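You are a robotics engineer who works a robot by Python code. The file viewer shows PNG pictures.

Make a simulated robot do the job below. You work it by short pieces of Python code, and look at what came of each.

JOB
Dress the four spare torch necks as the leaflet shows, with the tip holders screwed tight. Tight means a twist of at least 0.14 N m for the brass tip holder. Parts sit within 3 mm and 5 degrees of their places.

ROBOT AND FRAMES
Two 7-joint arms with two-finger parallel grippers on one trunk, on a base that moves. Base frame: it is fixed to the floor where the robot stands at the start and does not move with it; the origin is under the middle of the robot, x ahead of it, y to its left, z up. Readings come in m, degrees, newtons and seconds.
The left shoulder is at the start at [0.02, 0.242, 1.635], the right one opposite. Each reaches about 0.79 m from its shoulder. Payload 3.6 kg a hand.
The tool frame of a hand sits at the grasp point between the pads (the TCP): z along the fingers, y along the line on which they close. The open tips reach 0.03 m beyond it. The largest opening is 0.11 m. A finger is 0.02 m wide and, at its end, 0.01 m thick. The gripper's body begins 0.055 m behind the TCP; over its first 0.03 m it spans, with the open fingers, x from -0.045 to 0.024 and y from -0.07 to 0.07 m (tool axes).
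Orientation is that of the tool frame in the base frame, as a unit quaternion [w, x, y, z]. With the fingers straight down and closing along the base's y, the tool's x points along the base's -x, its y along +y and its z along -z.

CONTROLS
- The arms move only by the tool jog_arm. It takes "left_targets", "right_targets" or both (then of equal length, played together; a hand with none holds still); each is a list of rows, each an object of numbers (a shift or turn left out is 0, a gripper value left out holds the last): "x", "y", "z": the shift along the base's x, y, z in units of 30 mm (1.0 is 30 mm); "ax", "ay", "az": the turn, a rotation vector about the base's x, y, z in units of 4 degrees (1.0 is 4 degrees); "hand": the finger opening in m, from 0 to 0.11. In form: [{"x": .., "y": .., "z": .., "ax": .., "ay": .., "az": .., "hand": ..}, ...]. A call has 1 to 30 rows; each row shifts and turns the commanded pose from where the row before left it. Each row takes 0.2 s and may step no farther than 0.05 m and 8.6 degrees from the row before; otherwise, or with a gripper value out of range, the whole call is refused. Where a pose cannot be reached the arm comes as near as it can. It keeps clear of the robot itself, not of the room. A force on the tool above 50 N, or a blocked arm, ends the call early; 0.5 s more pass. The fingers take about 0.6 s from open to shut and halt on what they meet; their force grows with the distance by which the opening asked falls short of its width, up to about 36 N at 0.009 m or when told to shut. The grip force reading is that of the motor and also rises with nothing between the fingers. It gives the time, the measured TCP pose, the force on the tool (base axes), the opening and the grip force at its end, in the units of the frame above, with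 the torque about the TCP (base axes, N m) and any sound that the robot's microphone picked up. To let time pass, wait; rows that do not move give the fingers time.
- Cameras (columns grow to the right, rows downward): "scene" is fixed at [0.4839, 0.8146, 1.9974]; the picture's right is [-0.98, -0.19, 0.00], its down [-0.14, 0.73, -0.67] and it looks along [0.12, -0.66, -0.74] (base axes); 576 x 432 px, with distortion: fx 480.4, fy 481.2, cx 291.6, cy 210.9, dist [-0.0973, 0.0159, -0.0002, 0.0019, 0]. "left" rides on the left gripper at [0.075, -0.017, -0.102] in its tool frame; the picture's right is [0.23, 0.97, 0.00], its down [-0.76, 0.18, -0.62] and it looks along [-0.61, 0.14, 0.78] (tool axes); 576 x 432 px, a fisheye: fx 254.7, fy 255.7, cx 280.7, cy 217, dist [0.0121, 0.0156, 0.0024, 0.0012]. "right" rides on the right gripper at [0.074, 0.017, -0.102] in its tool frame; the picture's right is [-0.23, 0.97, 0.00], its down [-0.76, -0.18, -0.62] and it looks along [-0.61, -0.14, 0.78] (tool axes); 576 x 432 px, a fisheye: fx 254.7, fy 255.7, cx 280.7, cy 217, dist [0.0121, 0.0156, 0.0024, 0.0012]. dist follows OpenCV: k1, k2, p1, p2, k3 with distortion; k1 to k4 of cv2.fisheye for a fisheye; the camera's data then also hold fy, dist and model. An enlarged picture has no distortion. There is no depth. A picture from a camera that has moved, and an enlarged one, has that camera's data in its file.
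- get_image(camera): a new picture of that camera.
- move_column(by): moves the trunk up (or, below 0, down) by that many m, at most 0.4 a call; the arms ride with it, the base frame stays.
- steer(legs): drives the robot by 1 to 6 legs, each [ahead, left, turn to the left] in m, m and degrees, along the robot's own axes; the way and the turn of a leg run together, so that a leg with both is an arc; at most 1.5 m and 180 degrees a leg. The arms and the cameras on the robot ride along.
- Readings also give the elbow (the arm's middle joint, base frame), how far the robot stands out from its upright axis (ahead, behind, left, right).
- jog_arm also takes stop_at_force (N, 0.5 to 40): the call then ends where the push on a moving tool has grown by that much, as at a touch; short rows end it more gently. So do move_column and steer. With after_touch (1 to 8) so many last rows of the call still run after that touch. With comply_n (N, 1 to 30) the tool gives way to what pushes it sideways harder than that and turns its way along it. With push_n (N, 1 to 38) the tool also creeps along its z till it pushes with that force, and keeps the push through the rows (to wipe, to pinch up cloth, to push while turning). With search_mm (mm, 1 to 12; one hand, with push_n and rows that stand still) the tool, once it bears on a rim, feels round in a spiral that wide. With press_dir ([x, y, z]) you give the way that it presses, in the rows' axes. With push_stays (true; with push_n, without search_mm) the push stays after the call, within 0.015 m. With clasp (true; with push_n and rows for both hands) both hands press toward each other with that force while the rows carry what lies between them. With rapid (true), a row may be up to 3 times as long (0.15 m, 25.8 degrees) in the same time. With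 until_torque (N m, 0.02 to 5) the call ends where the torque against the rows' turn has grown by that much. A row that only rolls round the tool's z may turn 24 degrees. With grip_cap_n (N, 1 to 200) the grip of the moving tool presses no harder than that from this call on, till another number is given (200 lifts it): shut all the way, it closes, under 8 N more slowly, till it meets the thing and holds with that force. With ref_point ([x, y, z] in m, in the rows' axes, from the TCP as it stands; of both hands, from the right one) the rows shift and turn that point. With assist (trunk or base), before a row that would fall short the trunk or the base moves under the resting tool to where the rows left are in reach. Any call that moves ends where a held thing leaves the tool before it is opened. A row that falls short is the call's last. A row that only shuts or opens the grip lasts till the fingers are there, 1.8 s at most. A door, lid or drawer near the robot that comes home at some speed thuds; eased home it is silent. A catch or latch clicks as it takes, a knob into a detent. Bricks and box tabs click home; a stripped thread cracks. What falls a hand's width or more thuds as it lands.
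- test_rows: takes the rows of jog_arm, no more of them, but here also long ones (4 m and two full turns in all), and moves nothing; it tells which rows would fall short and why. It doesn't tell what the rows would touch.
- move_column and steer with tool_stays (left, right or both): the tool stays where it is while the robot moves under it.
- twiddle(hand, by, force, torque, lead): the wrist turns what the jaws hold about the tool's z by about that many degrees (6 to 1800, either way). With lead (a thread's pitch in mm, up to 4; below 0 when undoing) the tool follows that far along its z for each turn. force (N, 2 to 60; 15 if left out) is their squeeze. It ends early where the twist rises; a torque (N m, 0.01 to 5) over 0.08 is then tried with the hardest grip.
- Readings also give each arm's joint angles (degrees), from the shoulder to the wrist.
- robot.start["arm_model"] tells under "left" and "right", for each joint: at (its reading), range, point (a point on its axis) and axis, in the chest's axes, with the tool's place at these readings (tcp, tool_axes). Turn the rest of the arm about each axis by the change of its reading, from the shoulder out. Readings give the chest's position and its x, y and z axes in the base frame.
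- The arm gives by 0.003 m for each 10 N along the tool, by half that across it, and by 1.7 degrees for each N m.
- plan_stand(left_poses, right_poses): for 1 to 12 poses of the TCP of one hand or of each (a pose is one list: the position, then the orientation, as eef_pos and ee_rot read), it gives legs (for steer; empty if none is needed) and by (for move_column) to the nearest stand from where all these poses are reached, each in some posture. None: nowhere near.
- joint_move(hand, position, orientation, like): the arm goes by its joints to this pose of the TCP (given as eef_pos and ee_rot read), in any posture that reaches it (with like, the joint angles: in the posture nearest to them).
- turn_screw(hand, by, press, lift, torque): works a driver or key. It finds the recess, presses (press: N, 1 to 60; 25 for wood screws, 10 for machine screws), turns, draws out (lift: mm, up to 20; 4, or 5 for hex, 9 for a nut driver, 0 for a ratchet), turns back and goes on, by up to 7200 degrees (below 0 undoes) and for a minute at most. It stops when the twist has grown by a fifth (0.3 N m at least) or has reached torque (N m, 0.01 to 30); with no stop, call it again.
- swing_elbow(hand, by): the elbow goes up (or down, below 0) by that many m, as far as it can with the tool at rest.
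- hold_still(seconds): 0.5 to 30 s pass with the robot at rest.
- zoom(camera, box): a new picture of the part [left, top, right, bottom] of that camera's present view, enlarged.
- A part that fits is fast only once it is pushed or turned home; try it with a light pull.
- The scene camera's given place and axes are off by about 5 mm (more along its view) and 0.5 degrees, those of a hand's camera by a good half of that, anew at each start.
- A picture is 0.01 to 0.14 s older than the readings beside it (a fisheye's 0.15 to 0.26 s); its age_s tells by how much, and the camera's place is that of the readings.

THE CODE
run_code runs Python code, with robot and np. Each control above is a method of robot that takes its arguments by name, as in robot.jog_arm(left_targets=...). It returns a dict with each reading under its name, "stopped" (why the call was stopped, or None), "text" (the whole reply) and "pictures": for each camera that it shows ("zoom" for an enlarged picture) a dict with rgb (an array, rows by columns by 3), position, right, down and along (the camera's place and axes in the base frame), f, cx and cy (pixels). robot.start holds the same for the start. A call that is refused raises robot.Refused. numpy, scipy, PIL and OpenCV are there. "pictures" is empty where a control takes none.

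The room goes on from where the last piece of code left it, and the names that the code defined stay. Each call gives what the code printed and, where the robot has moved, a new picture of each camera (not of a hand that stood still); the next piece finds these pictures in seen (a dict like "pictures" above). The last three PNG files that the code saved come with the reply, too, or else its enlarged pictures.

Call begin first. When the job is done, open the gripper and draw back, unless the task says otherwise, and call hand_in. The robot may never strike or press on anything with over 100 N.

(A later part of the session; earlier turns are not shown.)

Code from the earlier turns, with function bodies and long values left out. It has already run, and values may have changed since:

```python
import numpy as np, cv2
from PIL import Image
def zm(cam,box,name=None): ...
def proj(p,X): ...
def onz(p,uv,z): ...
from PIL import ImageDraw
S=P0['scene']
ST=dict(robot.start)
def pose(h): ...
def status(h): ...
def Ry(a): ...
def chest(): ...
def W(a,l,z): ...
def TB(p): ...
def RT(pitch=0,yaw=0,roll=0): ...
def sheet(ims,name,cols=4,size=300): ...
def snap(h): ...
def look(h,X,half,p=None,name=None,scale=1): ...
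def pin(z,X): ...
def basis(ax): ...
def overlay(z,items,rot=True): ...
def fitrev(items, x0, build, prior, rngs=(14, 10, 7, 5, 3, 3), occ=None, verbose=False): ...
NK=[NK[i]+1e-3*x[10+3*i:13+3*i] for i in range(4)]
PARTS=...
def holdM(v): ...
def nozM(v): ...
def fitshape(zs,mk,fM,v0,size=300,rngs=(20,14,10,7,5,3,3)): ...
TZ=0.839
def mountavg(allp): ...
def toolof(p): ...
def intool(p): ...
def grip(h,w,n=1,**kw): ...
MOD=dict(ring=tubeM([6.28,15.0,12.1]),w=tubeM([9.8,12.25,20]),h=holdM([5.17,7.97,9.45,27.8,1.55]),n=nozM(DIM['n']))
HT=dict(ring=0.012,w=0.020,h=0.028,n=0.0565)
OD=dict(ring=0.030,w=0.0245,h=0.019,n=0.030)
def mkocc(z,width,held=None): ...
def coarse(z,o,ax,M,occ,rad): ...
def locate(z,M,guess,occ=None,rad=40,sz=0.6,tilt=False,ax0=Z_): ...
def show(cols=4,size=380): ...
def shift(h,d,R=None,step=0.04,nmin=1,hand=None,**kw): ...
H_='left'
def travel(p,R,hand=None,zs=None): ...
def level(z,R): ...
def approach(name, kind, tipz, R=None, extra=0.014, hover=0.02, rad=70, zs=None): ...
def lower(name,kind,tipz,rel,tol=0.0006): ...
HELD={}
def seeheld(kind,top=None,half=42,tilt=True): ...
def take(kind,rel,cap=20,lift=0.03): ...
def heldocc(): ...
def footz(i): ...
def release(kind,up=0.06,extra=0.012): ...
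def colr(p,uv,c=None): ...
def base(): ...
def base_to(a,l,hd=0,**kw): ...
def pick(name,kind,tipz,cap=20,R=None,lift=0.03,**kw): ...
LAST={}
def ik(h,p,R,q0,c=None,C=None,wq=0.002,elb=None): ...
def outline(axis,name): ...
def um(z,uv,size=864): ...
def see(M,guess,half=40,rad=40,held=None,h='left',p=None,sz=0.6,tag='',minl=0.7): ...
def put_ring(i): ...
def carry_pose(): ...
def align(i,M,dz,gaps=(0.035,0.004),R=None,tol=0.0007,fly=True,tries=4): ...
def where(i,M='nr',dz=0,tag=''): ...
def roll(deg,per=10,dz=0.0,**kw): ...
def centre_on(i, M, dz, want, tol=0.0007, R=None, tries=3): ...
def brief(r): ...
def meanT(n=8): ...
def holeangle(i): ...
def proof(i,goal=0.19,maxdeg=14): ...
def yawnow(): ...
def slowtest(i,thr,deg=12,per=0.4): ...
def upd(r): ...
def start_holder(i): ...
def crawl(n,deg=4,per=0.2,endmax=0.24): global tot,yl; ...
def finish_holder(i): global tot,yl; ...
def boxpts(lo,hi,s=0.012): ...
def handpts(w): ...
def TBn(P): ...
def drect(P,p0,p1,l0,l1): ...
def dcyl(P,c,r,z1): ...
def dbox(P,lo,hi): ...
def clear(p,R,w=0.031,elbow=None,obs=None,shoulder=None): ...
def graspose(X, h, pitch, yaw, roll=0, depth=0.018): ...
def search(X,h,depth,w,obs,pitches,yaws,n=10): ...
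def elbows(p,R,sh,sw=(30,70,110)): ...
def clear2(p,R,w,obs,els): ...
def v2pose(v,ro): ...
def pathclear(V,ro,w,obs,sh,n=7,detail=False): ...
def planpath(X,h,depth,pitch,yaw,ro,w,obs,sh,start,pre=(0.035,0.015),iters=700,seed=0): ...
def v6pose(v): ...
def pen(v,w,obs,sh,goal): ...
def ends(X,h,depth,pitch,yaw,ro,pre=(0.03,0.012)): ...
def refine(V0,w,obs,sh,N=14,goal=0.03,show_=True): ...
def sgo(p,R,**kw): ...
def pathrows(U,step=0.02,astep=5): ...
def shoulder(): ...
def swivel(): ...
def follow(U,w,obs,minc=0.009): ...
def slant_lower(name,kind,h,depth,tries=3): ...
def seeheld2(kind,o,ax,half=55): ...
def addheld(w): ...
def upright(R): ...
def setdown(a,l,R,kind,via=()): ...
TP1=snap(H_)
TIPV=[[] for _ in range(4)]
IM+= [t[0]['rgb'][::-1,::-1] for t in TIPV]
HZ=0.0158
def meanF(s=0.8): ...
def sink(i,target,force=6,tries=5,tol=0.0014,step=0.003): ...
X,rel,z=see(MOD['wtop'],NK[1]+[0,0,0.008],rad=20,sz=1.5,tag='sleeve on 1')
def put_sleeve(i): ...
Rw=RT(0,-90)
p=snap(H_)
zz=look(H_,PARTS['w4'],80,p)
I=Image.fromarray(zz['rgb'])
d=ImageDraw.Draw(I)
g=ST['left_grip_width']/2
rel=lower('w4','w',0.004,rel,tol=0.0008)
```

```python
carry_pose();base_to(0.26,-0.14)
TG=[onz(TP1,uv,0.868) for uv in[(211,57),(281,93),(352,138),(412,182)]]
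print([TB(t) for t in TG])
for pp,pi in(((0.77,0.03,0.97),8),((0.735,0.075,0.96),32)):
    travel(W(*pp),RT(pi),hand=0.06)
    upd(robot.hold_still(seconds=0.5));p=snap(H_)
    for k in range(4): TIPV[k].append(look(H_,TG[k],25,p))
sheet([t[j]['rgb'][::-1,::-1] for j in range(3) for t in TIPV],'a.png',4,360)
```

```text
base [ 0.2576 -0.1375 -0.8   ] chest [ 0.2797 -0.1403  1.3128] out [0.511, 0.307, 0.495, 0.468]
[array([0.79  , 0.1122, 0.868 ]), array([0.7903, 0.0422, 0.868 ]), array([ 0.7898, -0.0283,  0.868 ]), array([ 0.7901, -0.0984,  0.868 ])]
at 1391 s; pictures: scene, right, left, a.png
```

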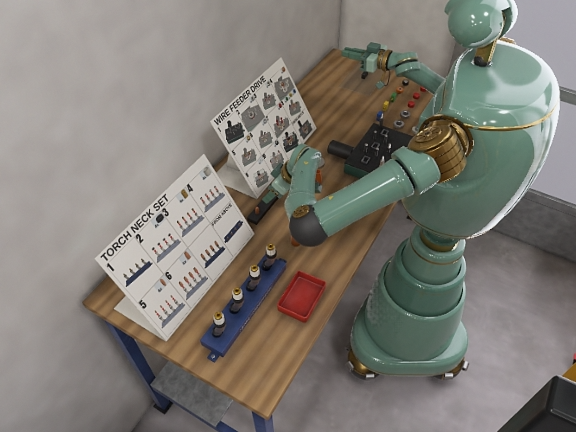

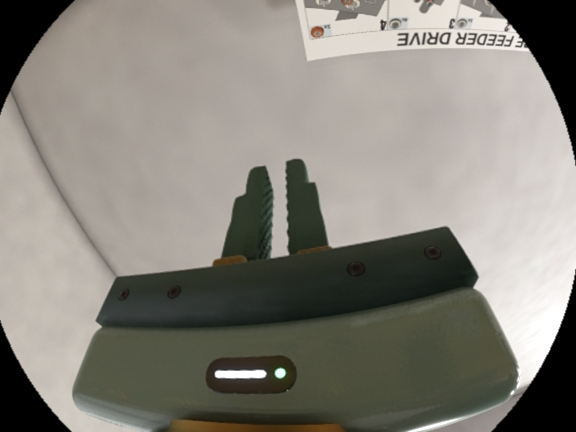

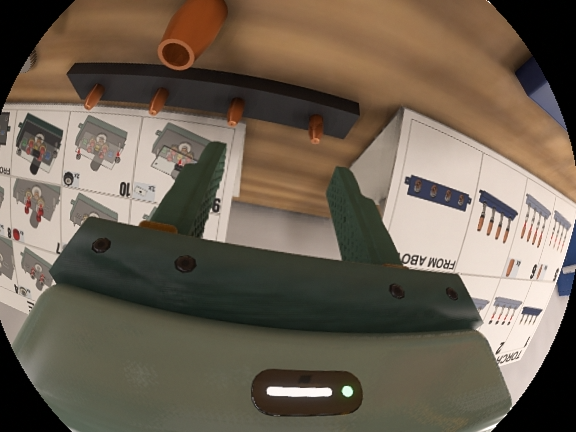

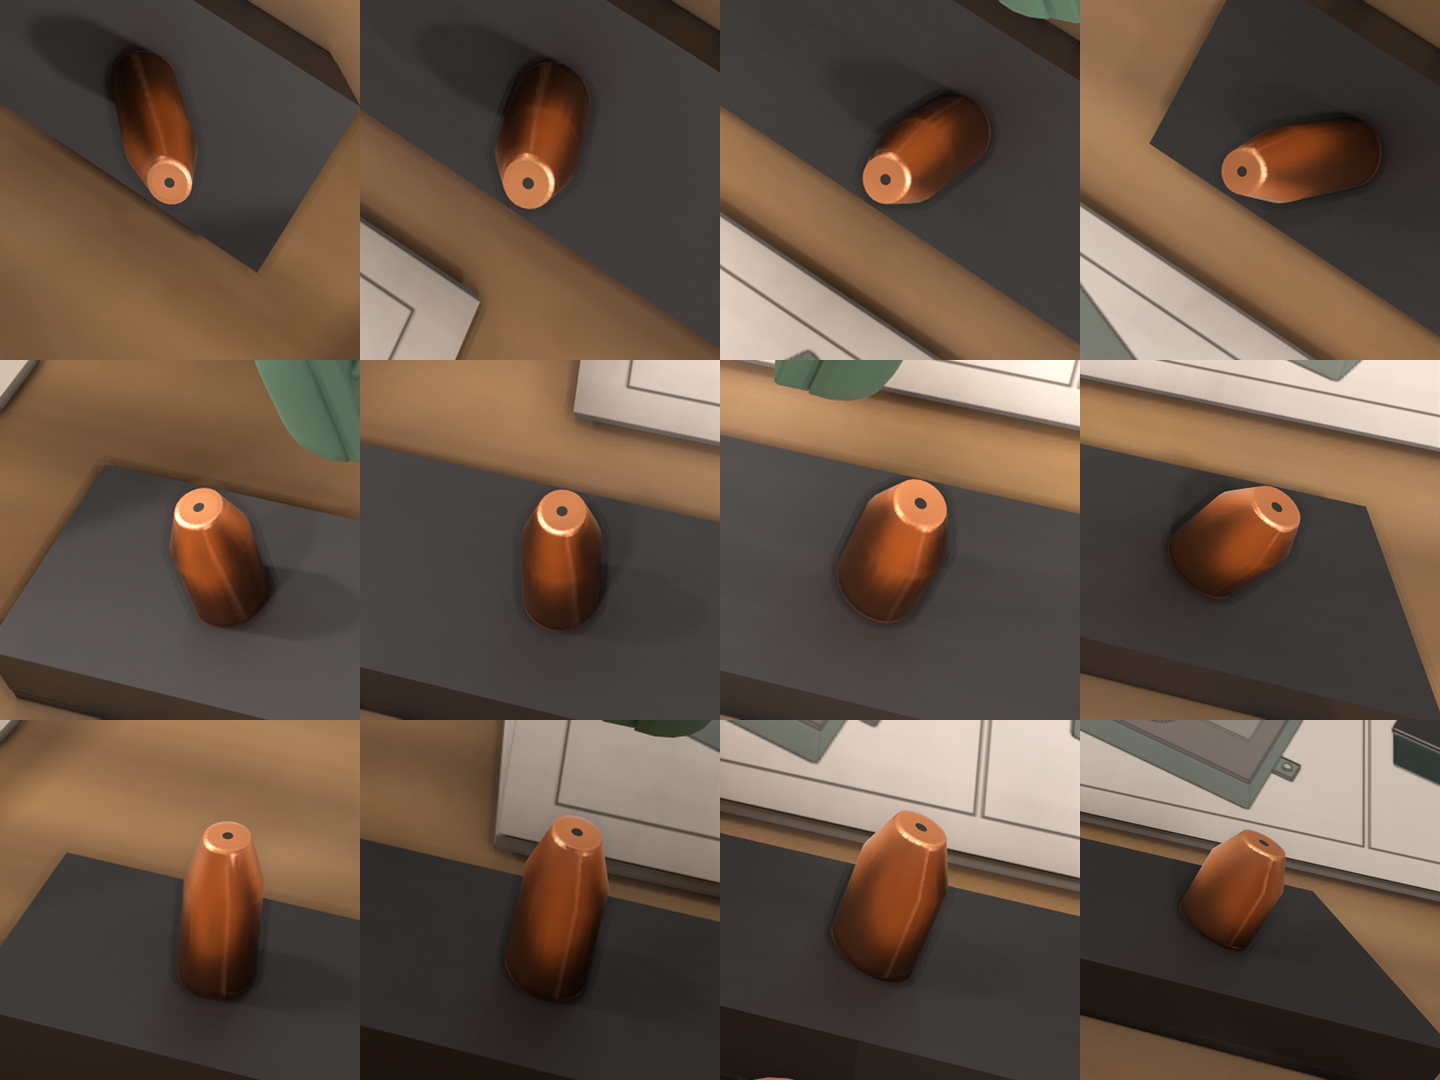

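```python
def tipM(v):
    r0,rt,ro,H,hc=v;return dict(prof=[(0,0),(r0,0),(rt-0.3,0),(rt,-0.3),(ro,-hc),(ro,-H),(0,-H)],circ=[1,3,5],sil=[3,4])
mk=[[(169,183),(198,507),(227,835)],[(528,183),(562,511),(577,832)],[(885,179),(920,503),(921,827)],[(1242,171),(1277,507),(1264,843)]]
ims=[];ds=[]
for k in range(4):
    dm,PARTS['t%d'%k],o=fitshape(TIPV[k],mk[k],tipM,[0.8,3.6,6,24,9],size=360,rngs=(16,12,8,5,3,3));ims+=o;ds.append(dm)
print(np.median(ds,0))
sheet(ims[:6],'a.png',3,400)
```

```text
{'inl': 0.85, 'rms': 0.43, 'n': 374} dims [ 0.7336  3.4687  5.8139 24.421   7.8962] top [0.7851 0.1052 0.884 ] tri [0.785  0.1052 0.8841] [-0.2438  1.0326  0.1025  0.3505 -0.797   0.0285 -0.1037 -0.2358 -0.1355]
{'inl': 0.89, 'rms': 0.44, 'n': 374} dims [ 0.7427  3.4794  5.8164 24.3722  7.7766] top [0.7852 0.0388 0.8838] tri [0.7851 0.0388 0.8839] [-0.1944  0.963  -0.0653  0.3763 -0.8878  0.0398 -0.1771 -0.0753  0.0208]
{'inl': 0.9, 'rms': 0.39, 'n': 379} dims [ 0.7442  3.4964  5.8576 24.3185  7.9994] top [ 0.7856 -0.0279  0.8832] tri [ 0.7854 -0.0278  0.8837] [-0.0751  0.785  -0.4548  0.3779 -1.0625 -0.0189 -0.2932  0.2697  0.4541]
{'inl': 0.87, 'rms': 0.43, 'n': 368} dims [ 0.7431  3.5596  5.8658 24.2573  7.9472] top [ 0.7858 -0.0948  0.883 ] tri [ 0.7855 -0.0946  0.8835] [-0.1959  0.7798 -0.3462  0.2622 -1.1668  0.0583 -0.0579  0.3748  0.2705]
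[ 0.7429  3.4879  5.837  24.3453  7.9217]
at 1391 s; pictures: a.png
```

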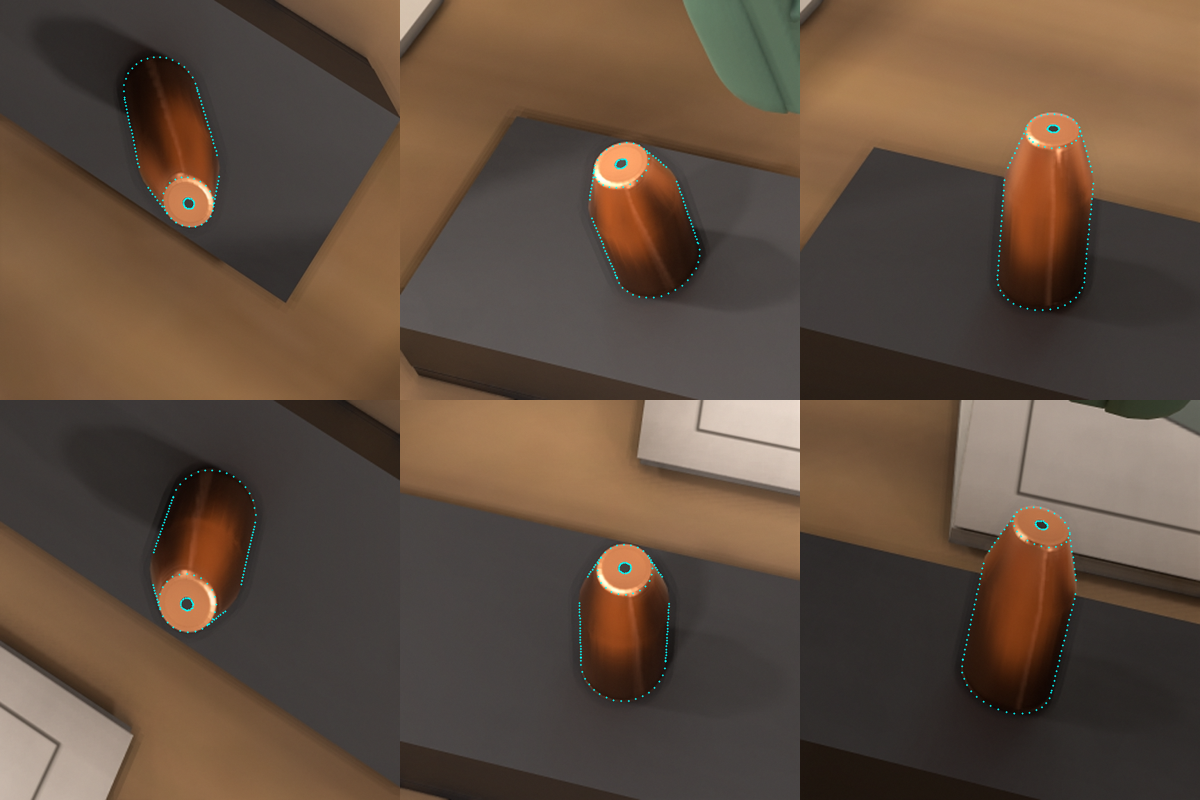

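```python
MOD['t']=tipM([0.743,3.49,5.84,24.3,7.92]);HT['t']=0.0243;OD['t']=0.0117
def pick_tip(name,R):
    rel=approach(name,'t',0.003,R=R,extra=0.012,hover=0.025,rad=40)
    rel=lower(name,'t',0.003,rel,tol=0.0006)
    assert np.linalg.norm(rel[:2])<0.0015
    Rt=pose(H_)[1]
    grip(H_,0.0,1,grip_cap_n=22);print('F',meanF(),ST['left_grip_width'])
    r=shift(H_,[0,0,0.016],step=0.002,stop_at_force=8);print('F',meanF())
    if r['stopped']: show();raise RuntimeError('tip sticks')
    shift(H_,[0,0,0.03],step=0.01)
    o=Rt.T@rel;o[1]=0.00025;seeheld('t',o,half=30)
pick_tip('t0',RT(0,12))
pt,Rt=toolof(snap(H_));zt=look(H_,pt+Rt@[0,0,0.028],32,None,'b.png',1.4)
show()
```

```text
goto err 0.0033 0.20 []
t0 at [0.7866 0.107  0.8836] rel mm [  4.37   1.19 -54.6 ] 0.96 124
t0 at [0.7877 0.1073 0.8831] rel mm [ -0.42  -0.54 -55.72] 0.98 124
t0 low at [0.7863 0.1049 0.8846] rel mm [-0.14 -1.18 -8.96] 0.85 124
t0 low at [0.788  0.1066 0.8837] rel mm [-0.72  0.21 -7.9 ] 0.82 124
t0 low at [0.7854 0.1061 0.8828] rel mm [-0.28  0.52 -8.29] 0.88 124
left p [ 0.7767 -0.1617  0.8913] F [-0.4, -0.3, 0.8] T [-0.02, -0.03, -0.01] w 0.0233 gf 0.0 j [62.0, 32.1, -78.2, 65.6, 94.1, -88.5, 72.4]
F [0.92 1.36 1.39] 0.0108
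F [-0.15 -0.19 -0.54]
held top [ 0.5634 -0.3606  8.3811] foot [ 0.0732 -0.123  32.675 ] tilt [ 1.1559 -0.5603] {'inl': 0.87, 'rms': 0.34, 'n': 60} w 0.0107 gf 18.8
at 1407 s; pictures: scene, left, b.png, a.png
```

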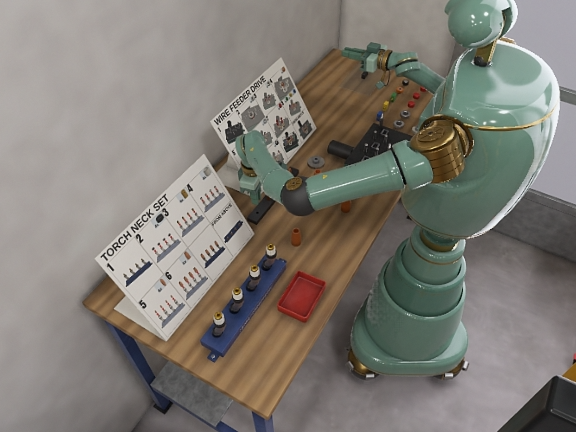

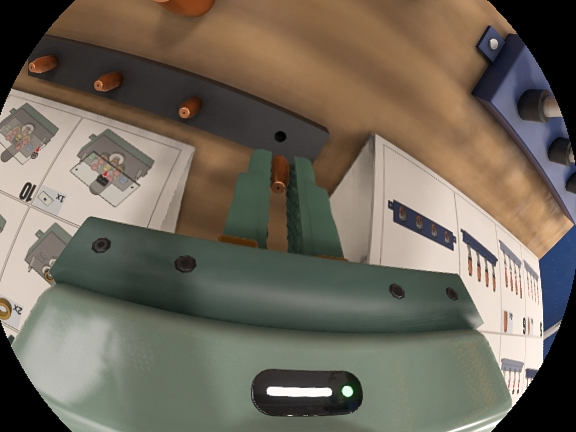

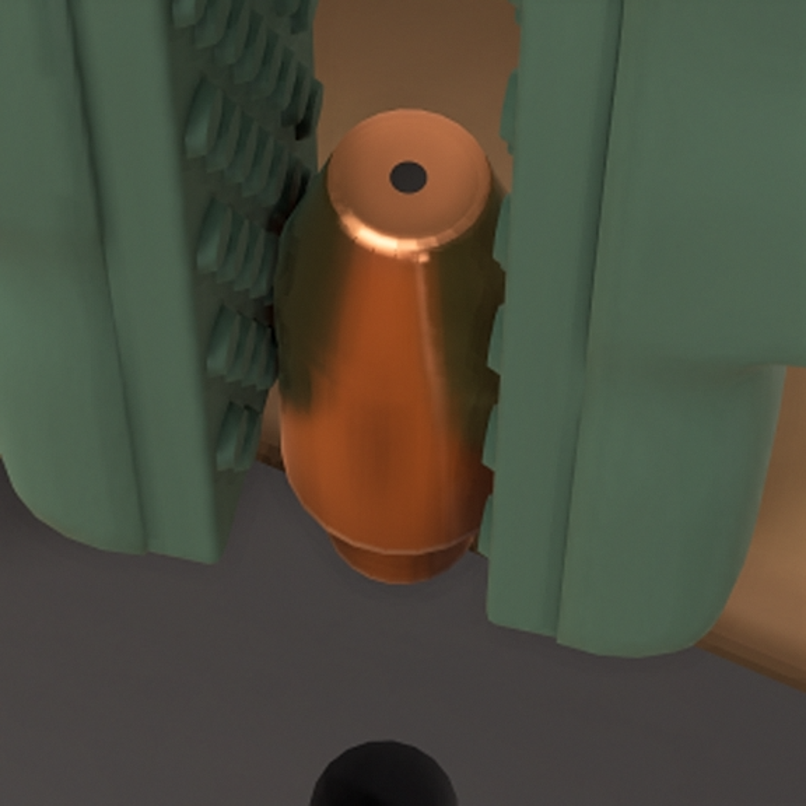

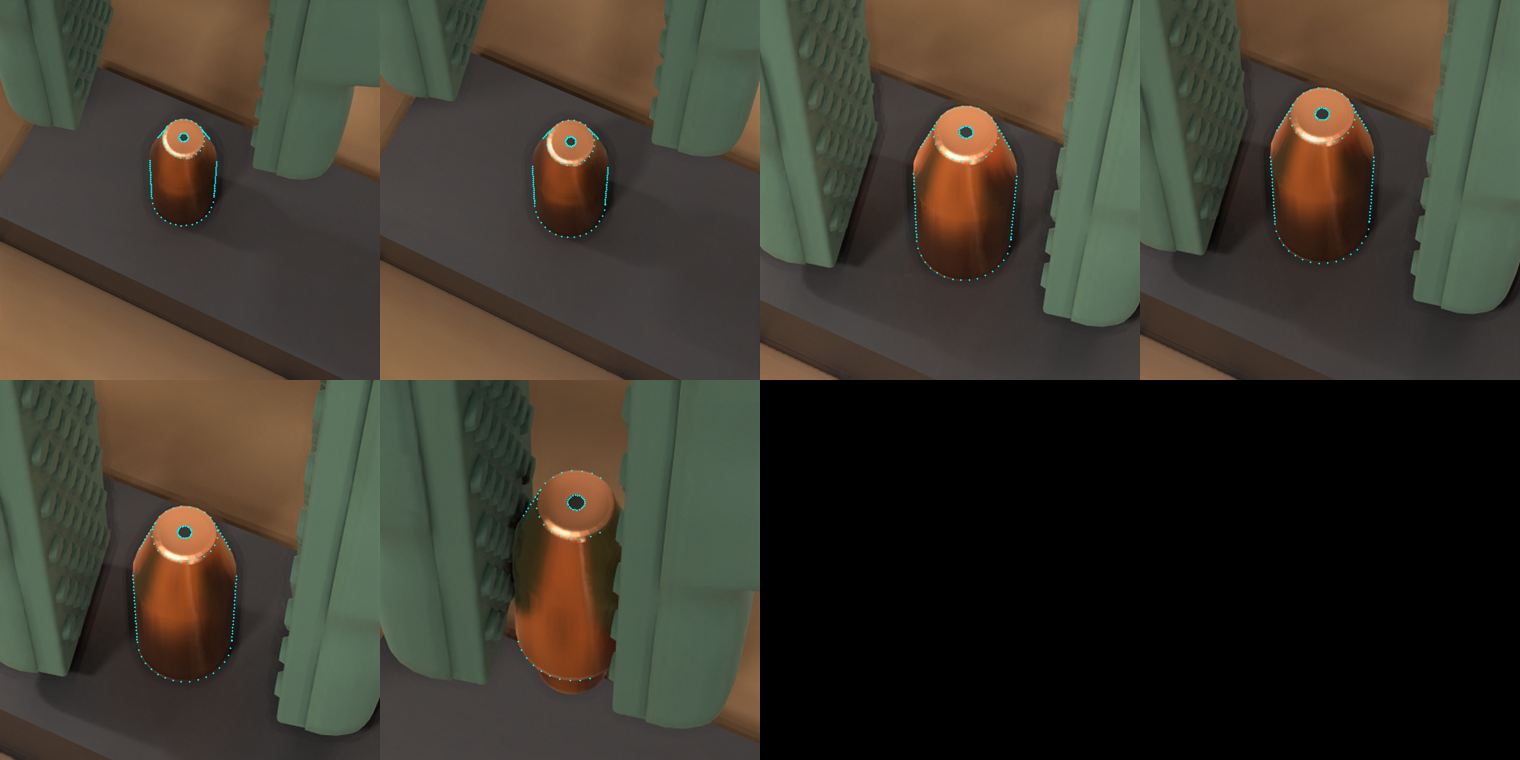

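```python
def tipF(rs,Ls): return dict(prof=[(0,0),(0.743,0),(3.19,0),(3.49,-0.3),(5.84,-7.92),(5.84,-24.1),(rs,-24.3),(rs,-24.3-Ls),(0,-24.3-Ls)],circ=[1,3,5,7],sil=[3,4,6])
pt,Rt=toolof(zt);o=pt+Rt@HELD['o'];e1,e2,a0=basis(-Rt[:,2])
occ=mkocc(zt,ST['left_grip_width']+0.0014)
for L0 in(8,10):
    b=lambda x,k:(o+1e-3*x[:3],a0+0.01*(x[3]*e1+x[4]*e2),tipF(x[5],x[6]))
    x,info=fitrev([zt],[0,0,0,0,0,4,L0],b,lambda x:np.r_[x[:2]/2,x[2]/0.5,x[3:5]/2,(x[5]-4)/0.5,(x[6]-L0)/4],rngs=(12,8,5,3,3),occ=occ)
    X,ax,M=b(x,0);ax/=np.linalg.norm(ax);print(x,info,Rt.T@(X-pt)*1e3,np.degrees(Rt.T@ax)[:2]);IM.append(overlay(zt,[(X,ax,M,occ)]))
show(2,600)
```

```text
[ 0.125   0.0185 -0.207   1.3146  1.1331  3.8302  7.6518] {'inl': 0.78, 'rms': 0.4, 'n': 101} [ 0.441  -0.3253  8.5874] [ 0.8622 -0.4951]
[ 0.0374  0.0103 -0.0683  1.4097  1.1117  3.855   7.3361] {'inl': 0.81, 'rms': 0.39, 'n': 101} [ 0.5274 -0.3454  8.4492] [ 0.9134 -0.4728]
at 1407 s; pictures: a.png
```

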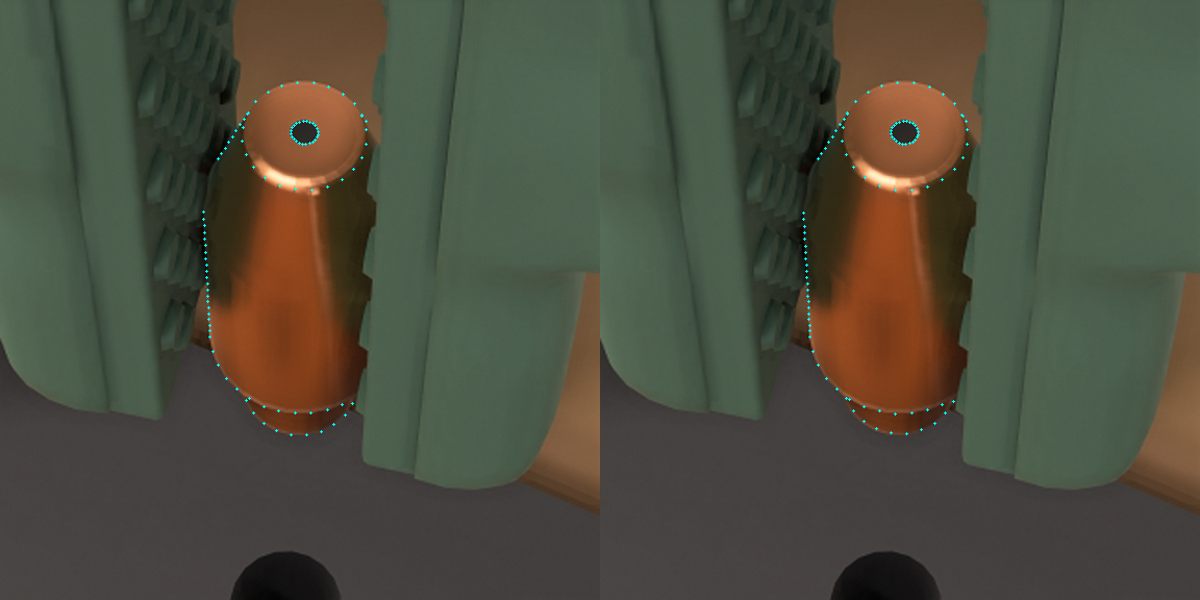

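```python
MOD['T']=tipF(3.85,7.6);HT['T']=0.0319;OD['T']=0.0117
MOD['hs']=dict(prof=[(4.37,-0.8),(5.17,0),(7.97,0),(9.45,-1.55),(9.45,-7.8),(11.85,-7.8),(12.25,-8.2),(12.25,-27.7),(4.37,-27.7)],circ=[1,2,3,6],sil=[3,6])
def seetip():
    upd(robot.hold_still(seconds=0.5));p=snap(H_);pt,Rt=toolof(p);o=HELD['o']
    z=look(H_,pt+Rt@(o+[0,0,0.016]),30,p)
    X,ax,info,ov=locate(z,MOD['T'],pt+Rt@o,mkocc(z,ST[H_+'_grip_width']+0.0014),rad=14,sz=0.5,tilt=True,ax0=-Rt[:,2]);IM.append(ov)
    HELD.update(kind='T',o=Rt.T@(X-pt),ax=Rt.T@ax);HELD['foot']=HELD['o']-HELD['ax']*HT['T']
    print('held top',HELD['o']*1e3,'foot',HELD['foot']*1e3,'tilt',np.degrees(HELD['ax'][:2]),info)
seetip()
carry_pose();base_to(0.20,0.10)
Ru=upright(RT(0))
gap=align(0,MOD['hs'],HZ,gaps=(0.02,0.003),R=Ru,tol=0.0005,tries=5)
r=shift(H_,LAST['d']+[0,0,-gap-0.010],step=0.0015,stop_at_force=4);brief(r)
where(0,'hs',HZ);seetip()
show()
```

```text
held top [ 0.363  -0.306   8.6918] foot [-0.0812 -0.0312 40.5875] tilt [ 0.7978 -0.4935] {'inl': 0.77, 'rms': 0.43, 'n': 101}
base [ 0.2028  0.0967 -1.    ] chest [0.2221 0.0989 1.3131] out [0.51, 0.325, 0.497, 0.468]
neck0 at [0.629  0.5161 0.978 ] rel mm [ -1.59   1.69 -61.52] 0.81 200
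    off mm [-0.94  2.12 -0.94] tilt [0.24 0.06]
neck0 at [0.6283 0.5177 0.979 ] rel mm [  1.24  -0.04 -41.24] 0.65 72
    off mm [1.83 0.3  2.34] tilt [ 0.15 -0.06]
neck0 at [0.6292 0.5171 0.978 ] rel mm [  0.08  -0.21 -43.64] 0.7 91
    off mm [ 0.75  0.11 -0.06] tilt [ 0.27 -0.08]
neck0 at [0.6292 0.5172 0.9789] rel mm [  0.12  -0.14 -42.73] 0.69 88
    off mm [0.79 0.18 0.85] tilt [ 0.26 -0.09]
neck0 at [0.6292 0.5172 0.9789] rel mm [  0.11  -0.13 -42.82] 0.69 88
    off mm [0.77 0.19 0.76] tilt [ 0.25 -0.09]
neck0 at [0.6283 0.5174 0.9785] rel mm [ -2.46  -0.33 -46.22] 0.78 144
    off mm [-2.06 -0.06 -2.64] tilt [-0.12 -0.16]
STOPPED: stopped in row 4 (left hand): the force on the tool changed by as much as was asked; the commanded pose now lies on the row's line, as far along as the tool got
['left_contact_force: [-1.9, -0.7, 0.2]', 'left_ft_torque: [-0.01, 0.09, -0.01]', 'left_grip_width: 0.0107', 'left_grasp_force: 18.7', "left joints allow a turn about the tool's z of: [230.0, -110.0]"] ["stopped in row 4 (left hand): the force on the tool changed by as much as was asked; the commanded pose now lies on the row's line, as far along as the tool got"]
 at [0.6284 0.5174 0.9785] rel mm [ -2.31  -0.72 -46.22] 0.78 144
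   foot vs stud top (seen) mm [ 1.9   0.43 21.44] F [-0.5  0.   0.9] T [-0.02, 0.02, -0.03]
held top [-0.8638 -0.0762  9.1759] foot [-0.3401  0.3683 41.0685] tilt [-0.9405 -0.7984] {'inl': 0.64, 'rms': 0.55, 'n': 100}
at 1424 s; pictures: scene, right, left, a.png
```

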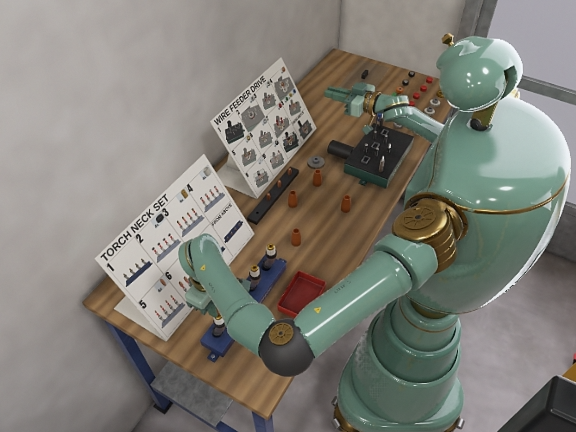

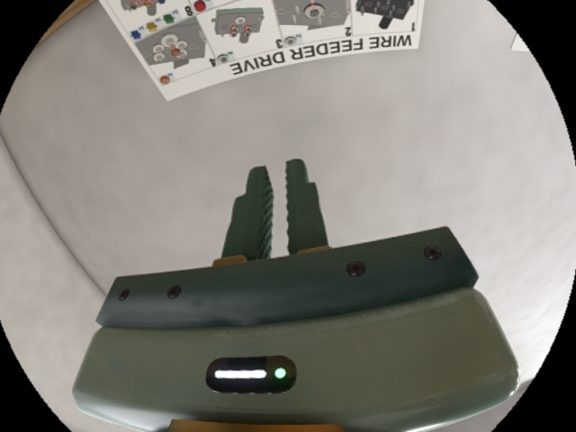

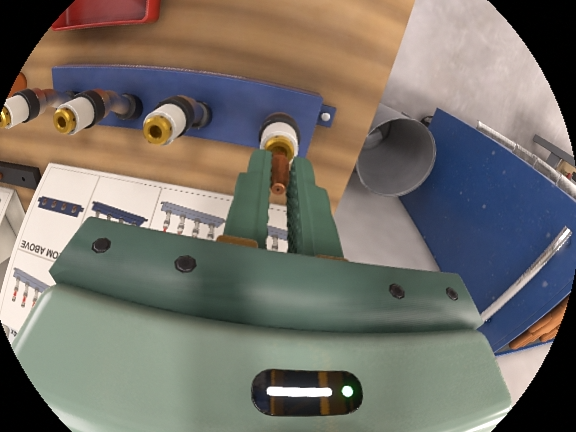

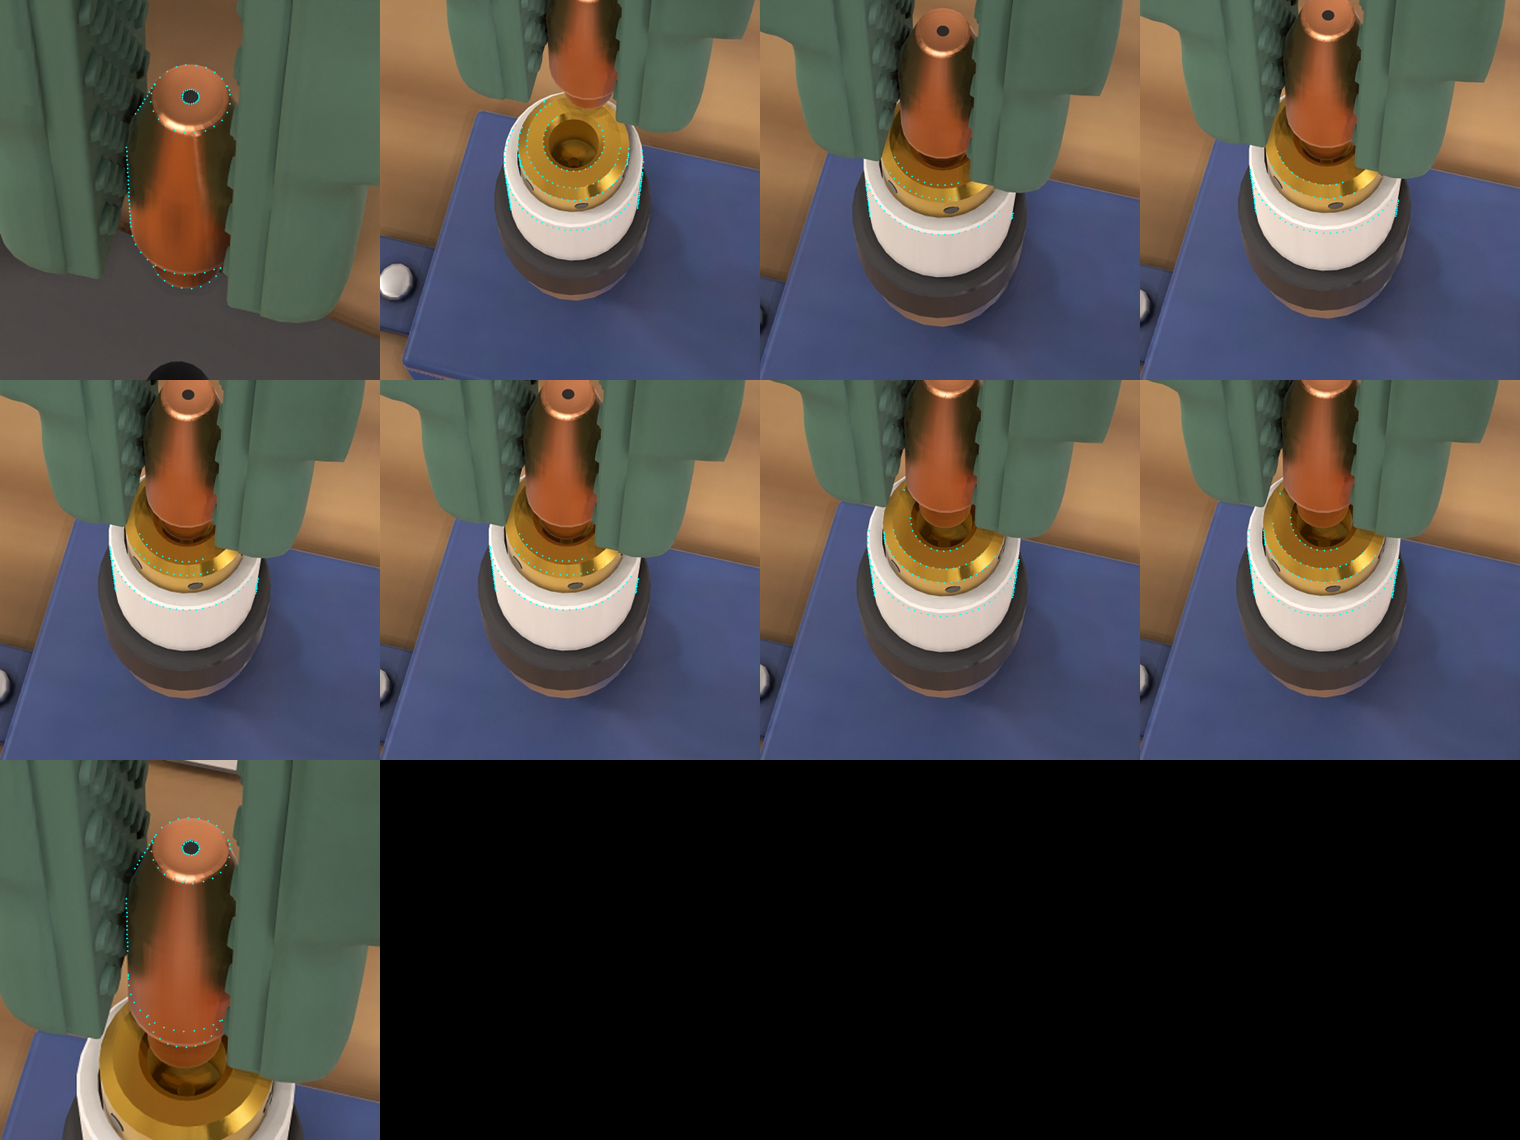

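```python
status(H_);print(TB(pose(H_)[0]))
def scenez(X,half=16):
    p=robot.get_image(camera='scene')['pictures']['scene'];u,v=proj(p,X);return zm('scene',[u-half*1.33,v-half,u+half*1.33,v+half])
s1=scenez(NK[0]+[0,0,0.025],24)
shift(H_,[0,0,0.02],step=0.005,stop_at_force=6)
s2=scenez(NK[0]+[0,0,0.035],24)
upd(robot.hold_still(seconds=0.5));p=snap(H_);pt,Rt=toolof(p);zt2=look(H_,pt+Rt@[0,0,0.028],32,p)
I=Image.new('RGB',(1500,1000))
I.paste(Image.fromarray(s1['rgb']).resize((750,560),Image.BICUBIC),(0,0));I.paste(Image.fromarray(s2['rgb']).resize((750,560),Image.BICUBIC),(750,0))
I.paste(Image.fromarray(zt['rgb'][::-1,::-1]).resize((440,440)),(0,560));I.paste(Image.fromarray(zt2['rgb'][::-1,::-1]).resize((440,440)),(440,560));I.save('a.png')
```

```text
left p [0.7662 0.2791 1.0245] F [-0.5, -0.4, 0.3] T [0.0, 0.06, -0.01] w 0.0107 gf 18.5 j [68.8, 71.5, -77.2, 98.1, 111.2, -97.4, 57.3]
[0.63   0.5178 1.0245]
at 1425 s; pictures: scene, left, a.png
```

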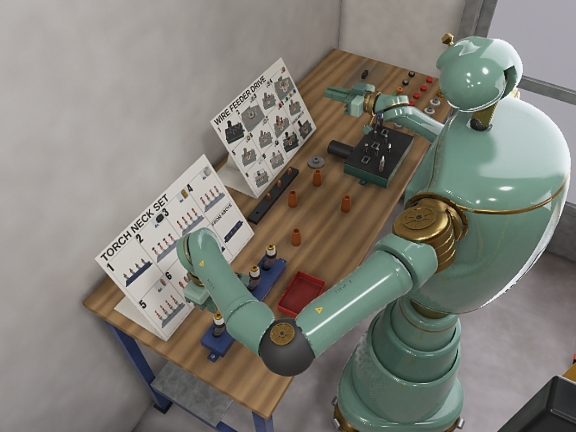

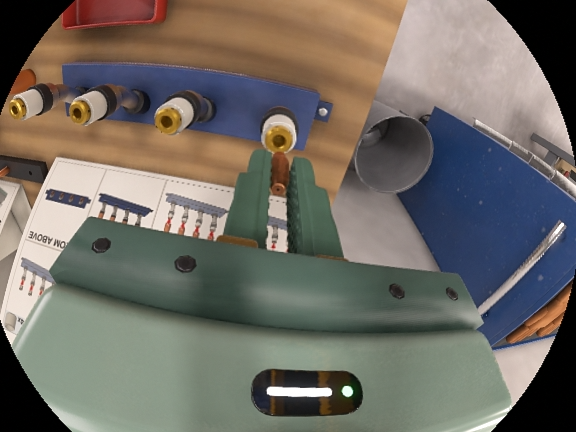

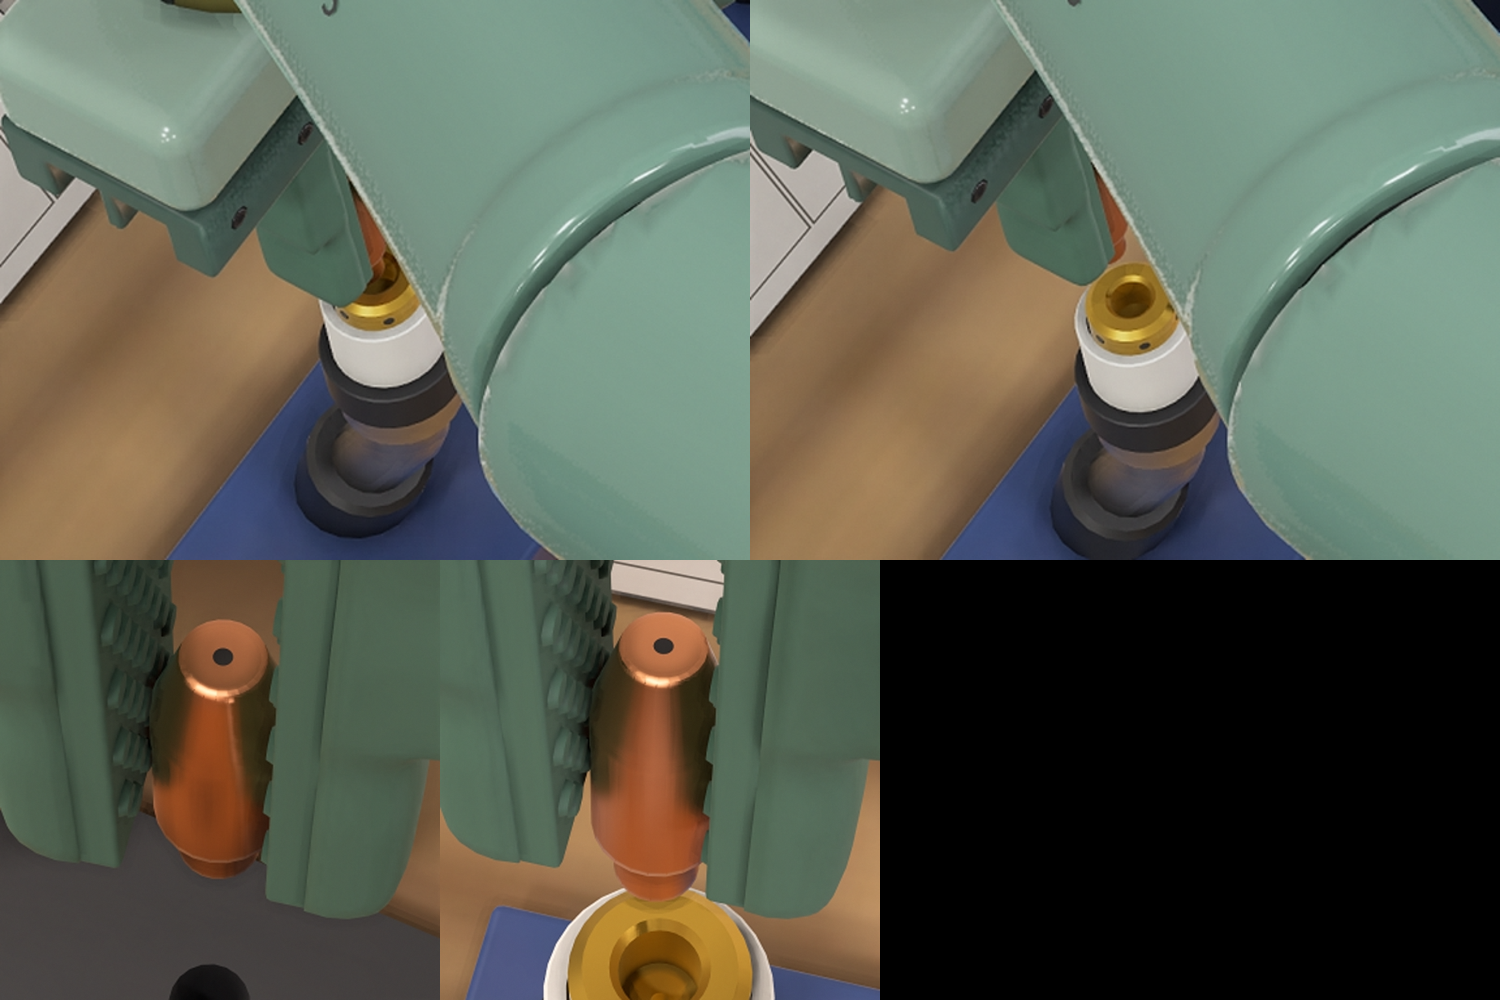

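```python
shift(H_,[0,0,0.06],step=0.02)
pV=W(0.68,0.46,1.17);dv=pV-S['position'];dv/=np.linalg.norm(dv)
best=None
for pi in range(40,95,5):
    for ya in range(-60,70,10):
        for ro in range(-80,81,10):
            R=RT(pi,ya,ro);sc=abs(R[:,0]@dv)-0.001*abs(pi)-0.0003*abs(ro)
            if best is None or sc>best[0]: best=(sc,pi,ya,ro,R[:,2]@dv)
print(best)
sgo(pV,RT(*best[1:4]),step=0.02,astep=4)
upd(robot.hold_still(seconds=0.5));pt,Rt=toolof(snap(H_))
s3=scenez(pt+Rt@[0,0,0.025],18)
I=Image.fromarray(s3['rgb']).resize((1152,864),Image.BICUBIC);I.save('a.png')
sc_=1152/s3['rgb'].shape[1]
print([(z_,(pin(s3,pt+Rt@[0,0,z_*1e-3])*sc_).round()) for z_ in(0,10,20,30,40,50)],s3['rgb'].shape)
```

```text
(np.float64(0.9109441262182265), 75, 60, -40, np.float64(0.056361416102384855))
[(0, array([813., 286.])), (10, array([719., 344.])), (20, array([626., 403.])), (30, array([532., 461.])), (40, array([438., 519.])), (50, array([344., 578.]))] (435, 576, 3)
at 1433 s; pictures: scene, left, a.png
```

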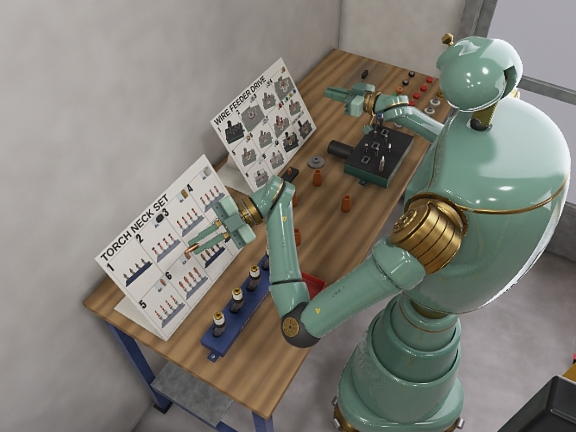

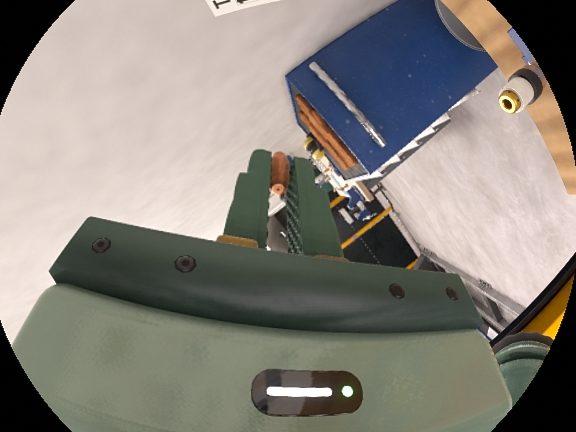

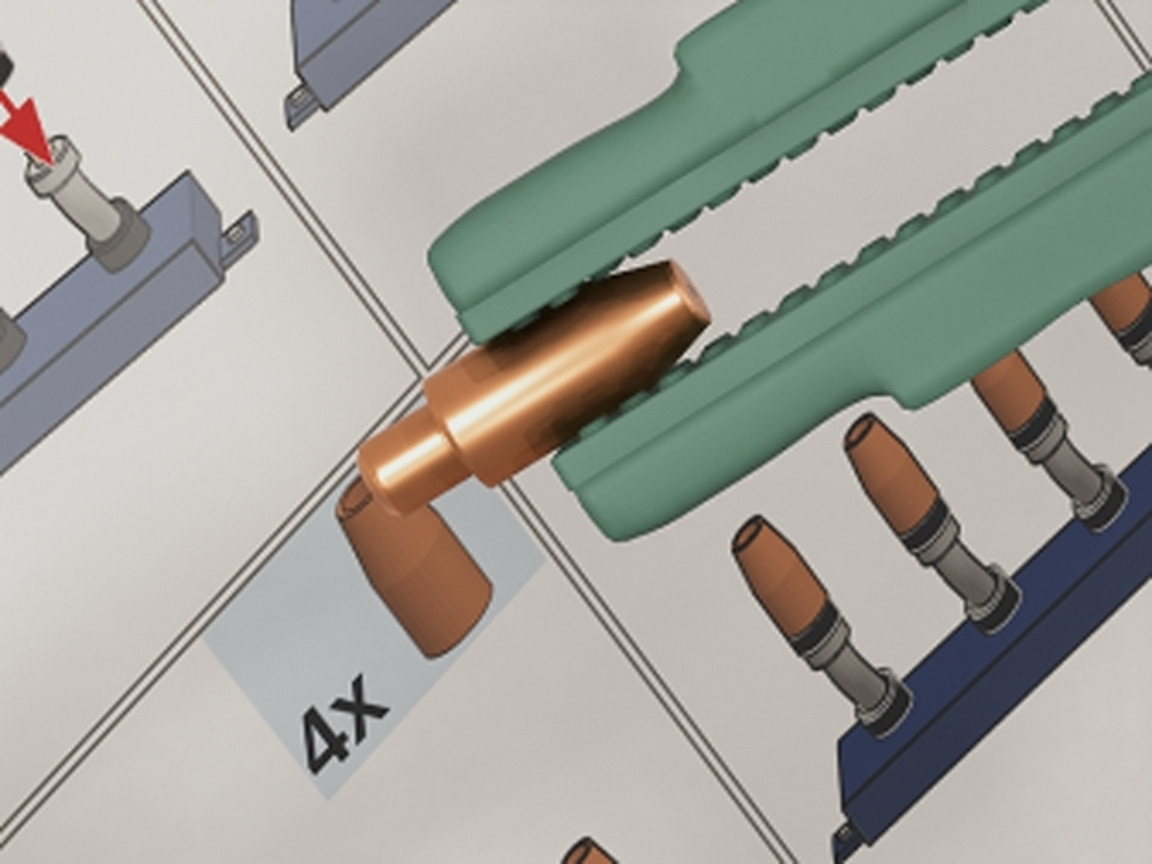

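```python
MOD['T']=dict(prof=[(0,0),(0.743,0),(3.19,0),(3.49,-0.3),(5.84,-7.92),(5.84,-24.2),(3.9,-24.4),(3.9,-32.3),(3.0,-33.2),(0,-33.2)],circ=[1,3,5,7],sil=[3,4,6]);HT['T']=0.0332
def seetip(z0=None,sz=0.5,tilts=(-6,-3,0,3,6)):
    upd(robot.hold_still(seconds=0.5));p=snap(H_);pt,Rt=toolof(p);o=HELD['o'].copy()
    z=look(H_,pt+Rt@(o+[0,0,0.016]),30,p);occ=mkocc(z,ST[H_+'_grip_width']+0.0014);best=None
    if z0 is not None: o[2]=z0
    for t in tilts:
        a=Ry(t)@[0,0,-1.];oo=np.array([0,0,0.023])+a*(0.023-o[2])
        c=locate(z,MOD['T'],pt+Rt@oo,occ,rad=30,sz=sz,tilt=True,ax0=Rt@a)
        if best is None or c[2]['inl']>best[2]['inl']: best=c
    X,ax,info,ov=best;IM.append(ov)
    HELD.update(kind='T',o=Rt.T@(X-pt),ax=Rt.T@ax);HELD['foot']=HELD['o']-HELD['ax']*HT['T']
    print('held top',HELD['o']*1e3,'foot',HELD['foot']*1e3,'tilt',np.degrees(HELD['ax'][:2]),info)
sgo(W(0.62,0.48,1.10),RT(0),step=0.02,astep=4)
seetip(0.0103,0.7);seetip(0.0085,0.7);seetip(0.0115,0.7)
show(3,500)
```

```text
held top [-1.1425 -0.0351  9.7042] foot [ 1.7016 -0.0752 42.7821] tilt [-4.9082  0.0693] {'inl': 0.81, 'rms': 0.48, 'n': 106}
held top [-0.5997 -0.1613  8.8679] foot [ 1.9637 -0.1755 41.9688] tilt [-4.4239  0.0246] {'inl': 0.82, 'rms': 0.44, 'n': 105}
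held top [-1.571  0.06  10.348] foot [ 1.4927 -0.0027 43.4062] tilt [-5.2873  0.1082] {'inl': 0.83, 'rms': 0.55, 'n': 107}
at 1441 s; pictures: scene, left, a.png
```

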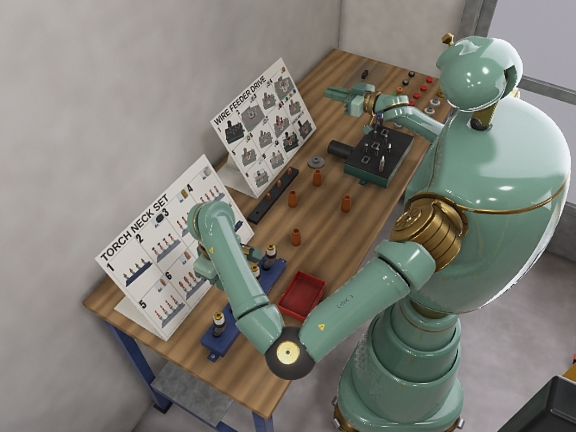

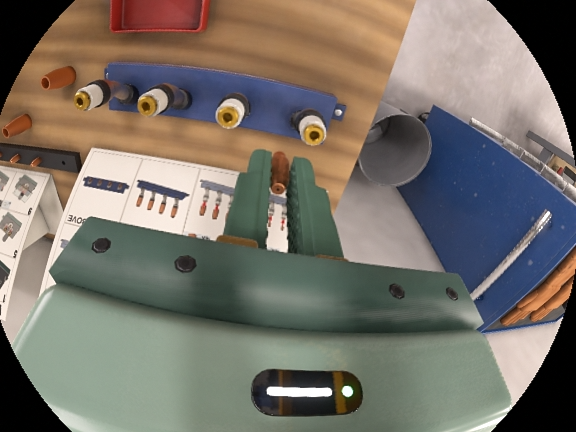

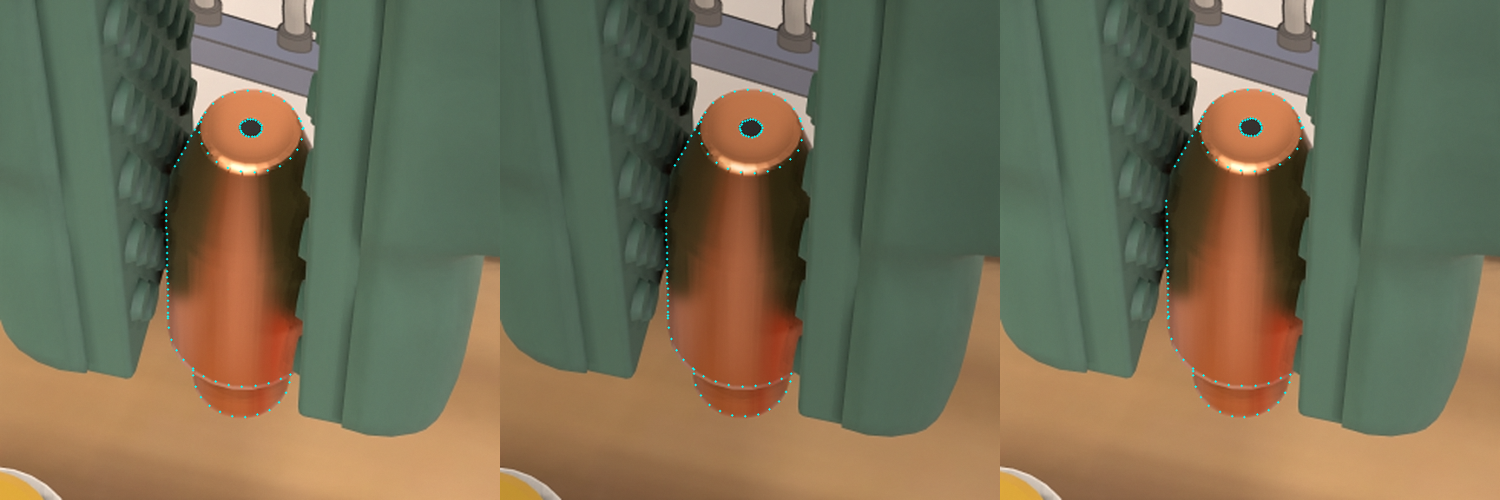

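```python
grip(H_,0.0,1,grip_cap_n=200)
seetip(0.0103,0.7)
MOD['htop']=dict(prof=[(4.37,-0.8),(5.17,0),(7.97,0),(9.45,-1.55),(9.45,-7.8),(11.85,-7.8),(12.25,-8.2),(12.25,-27.7),(4.37,-27.7)],circ=[1,2,3],sil=[3,6])
Ru=upright(RT(0))
gap=align(0,MOD['htop'],HZ,gaps=(0.02,0.006),R=Ru,tol=0.0007,tries=4)
print(gap,meanF())
show()
```

```text
held top [-1.1418 -0.0355  9.6999] foot [ 1.7029 -0.0807 42.7778] tilt [-4.9094  0.078 ] {'inl': 0.82, 'rms': 0.51, 'n': 105}
goto err 0.0039 0.20 []
neck0 at [0.6282 0.5173 0.9789] rel mm [  3.58   3.06 -62.25] 0.96 160
    off mm [1.49 3.   0.51] tilt [-0.17 -0.11]
neck0 at [0.629  0.5178 0.978 ] rel mm [  1.08  -1.37 -49.22] 0.96 131
    off mm [-1.01 -1.45 -0.46] tilt [-0.16 -0.13]
neck0 at [0.6286 0.5179 0.9775] rel mm [  2.57   0.12 -48.49] 0.98 108
    off mm [0.67 0.27 0.28] tilt [0.1  0.18]
neck0 at [0.6282 0.5171 0.9775] rel mm [  1.3   -0.55 -48.11] 0.98 123
    off mm [-0.55 -0.35  0.66] tilt [0.16 0.24]
0.005338192157530496 [-0.07  0.07 -0.42]
at 1449 s; pictures: scene, left, a.png
```

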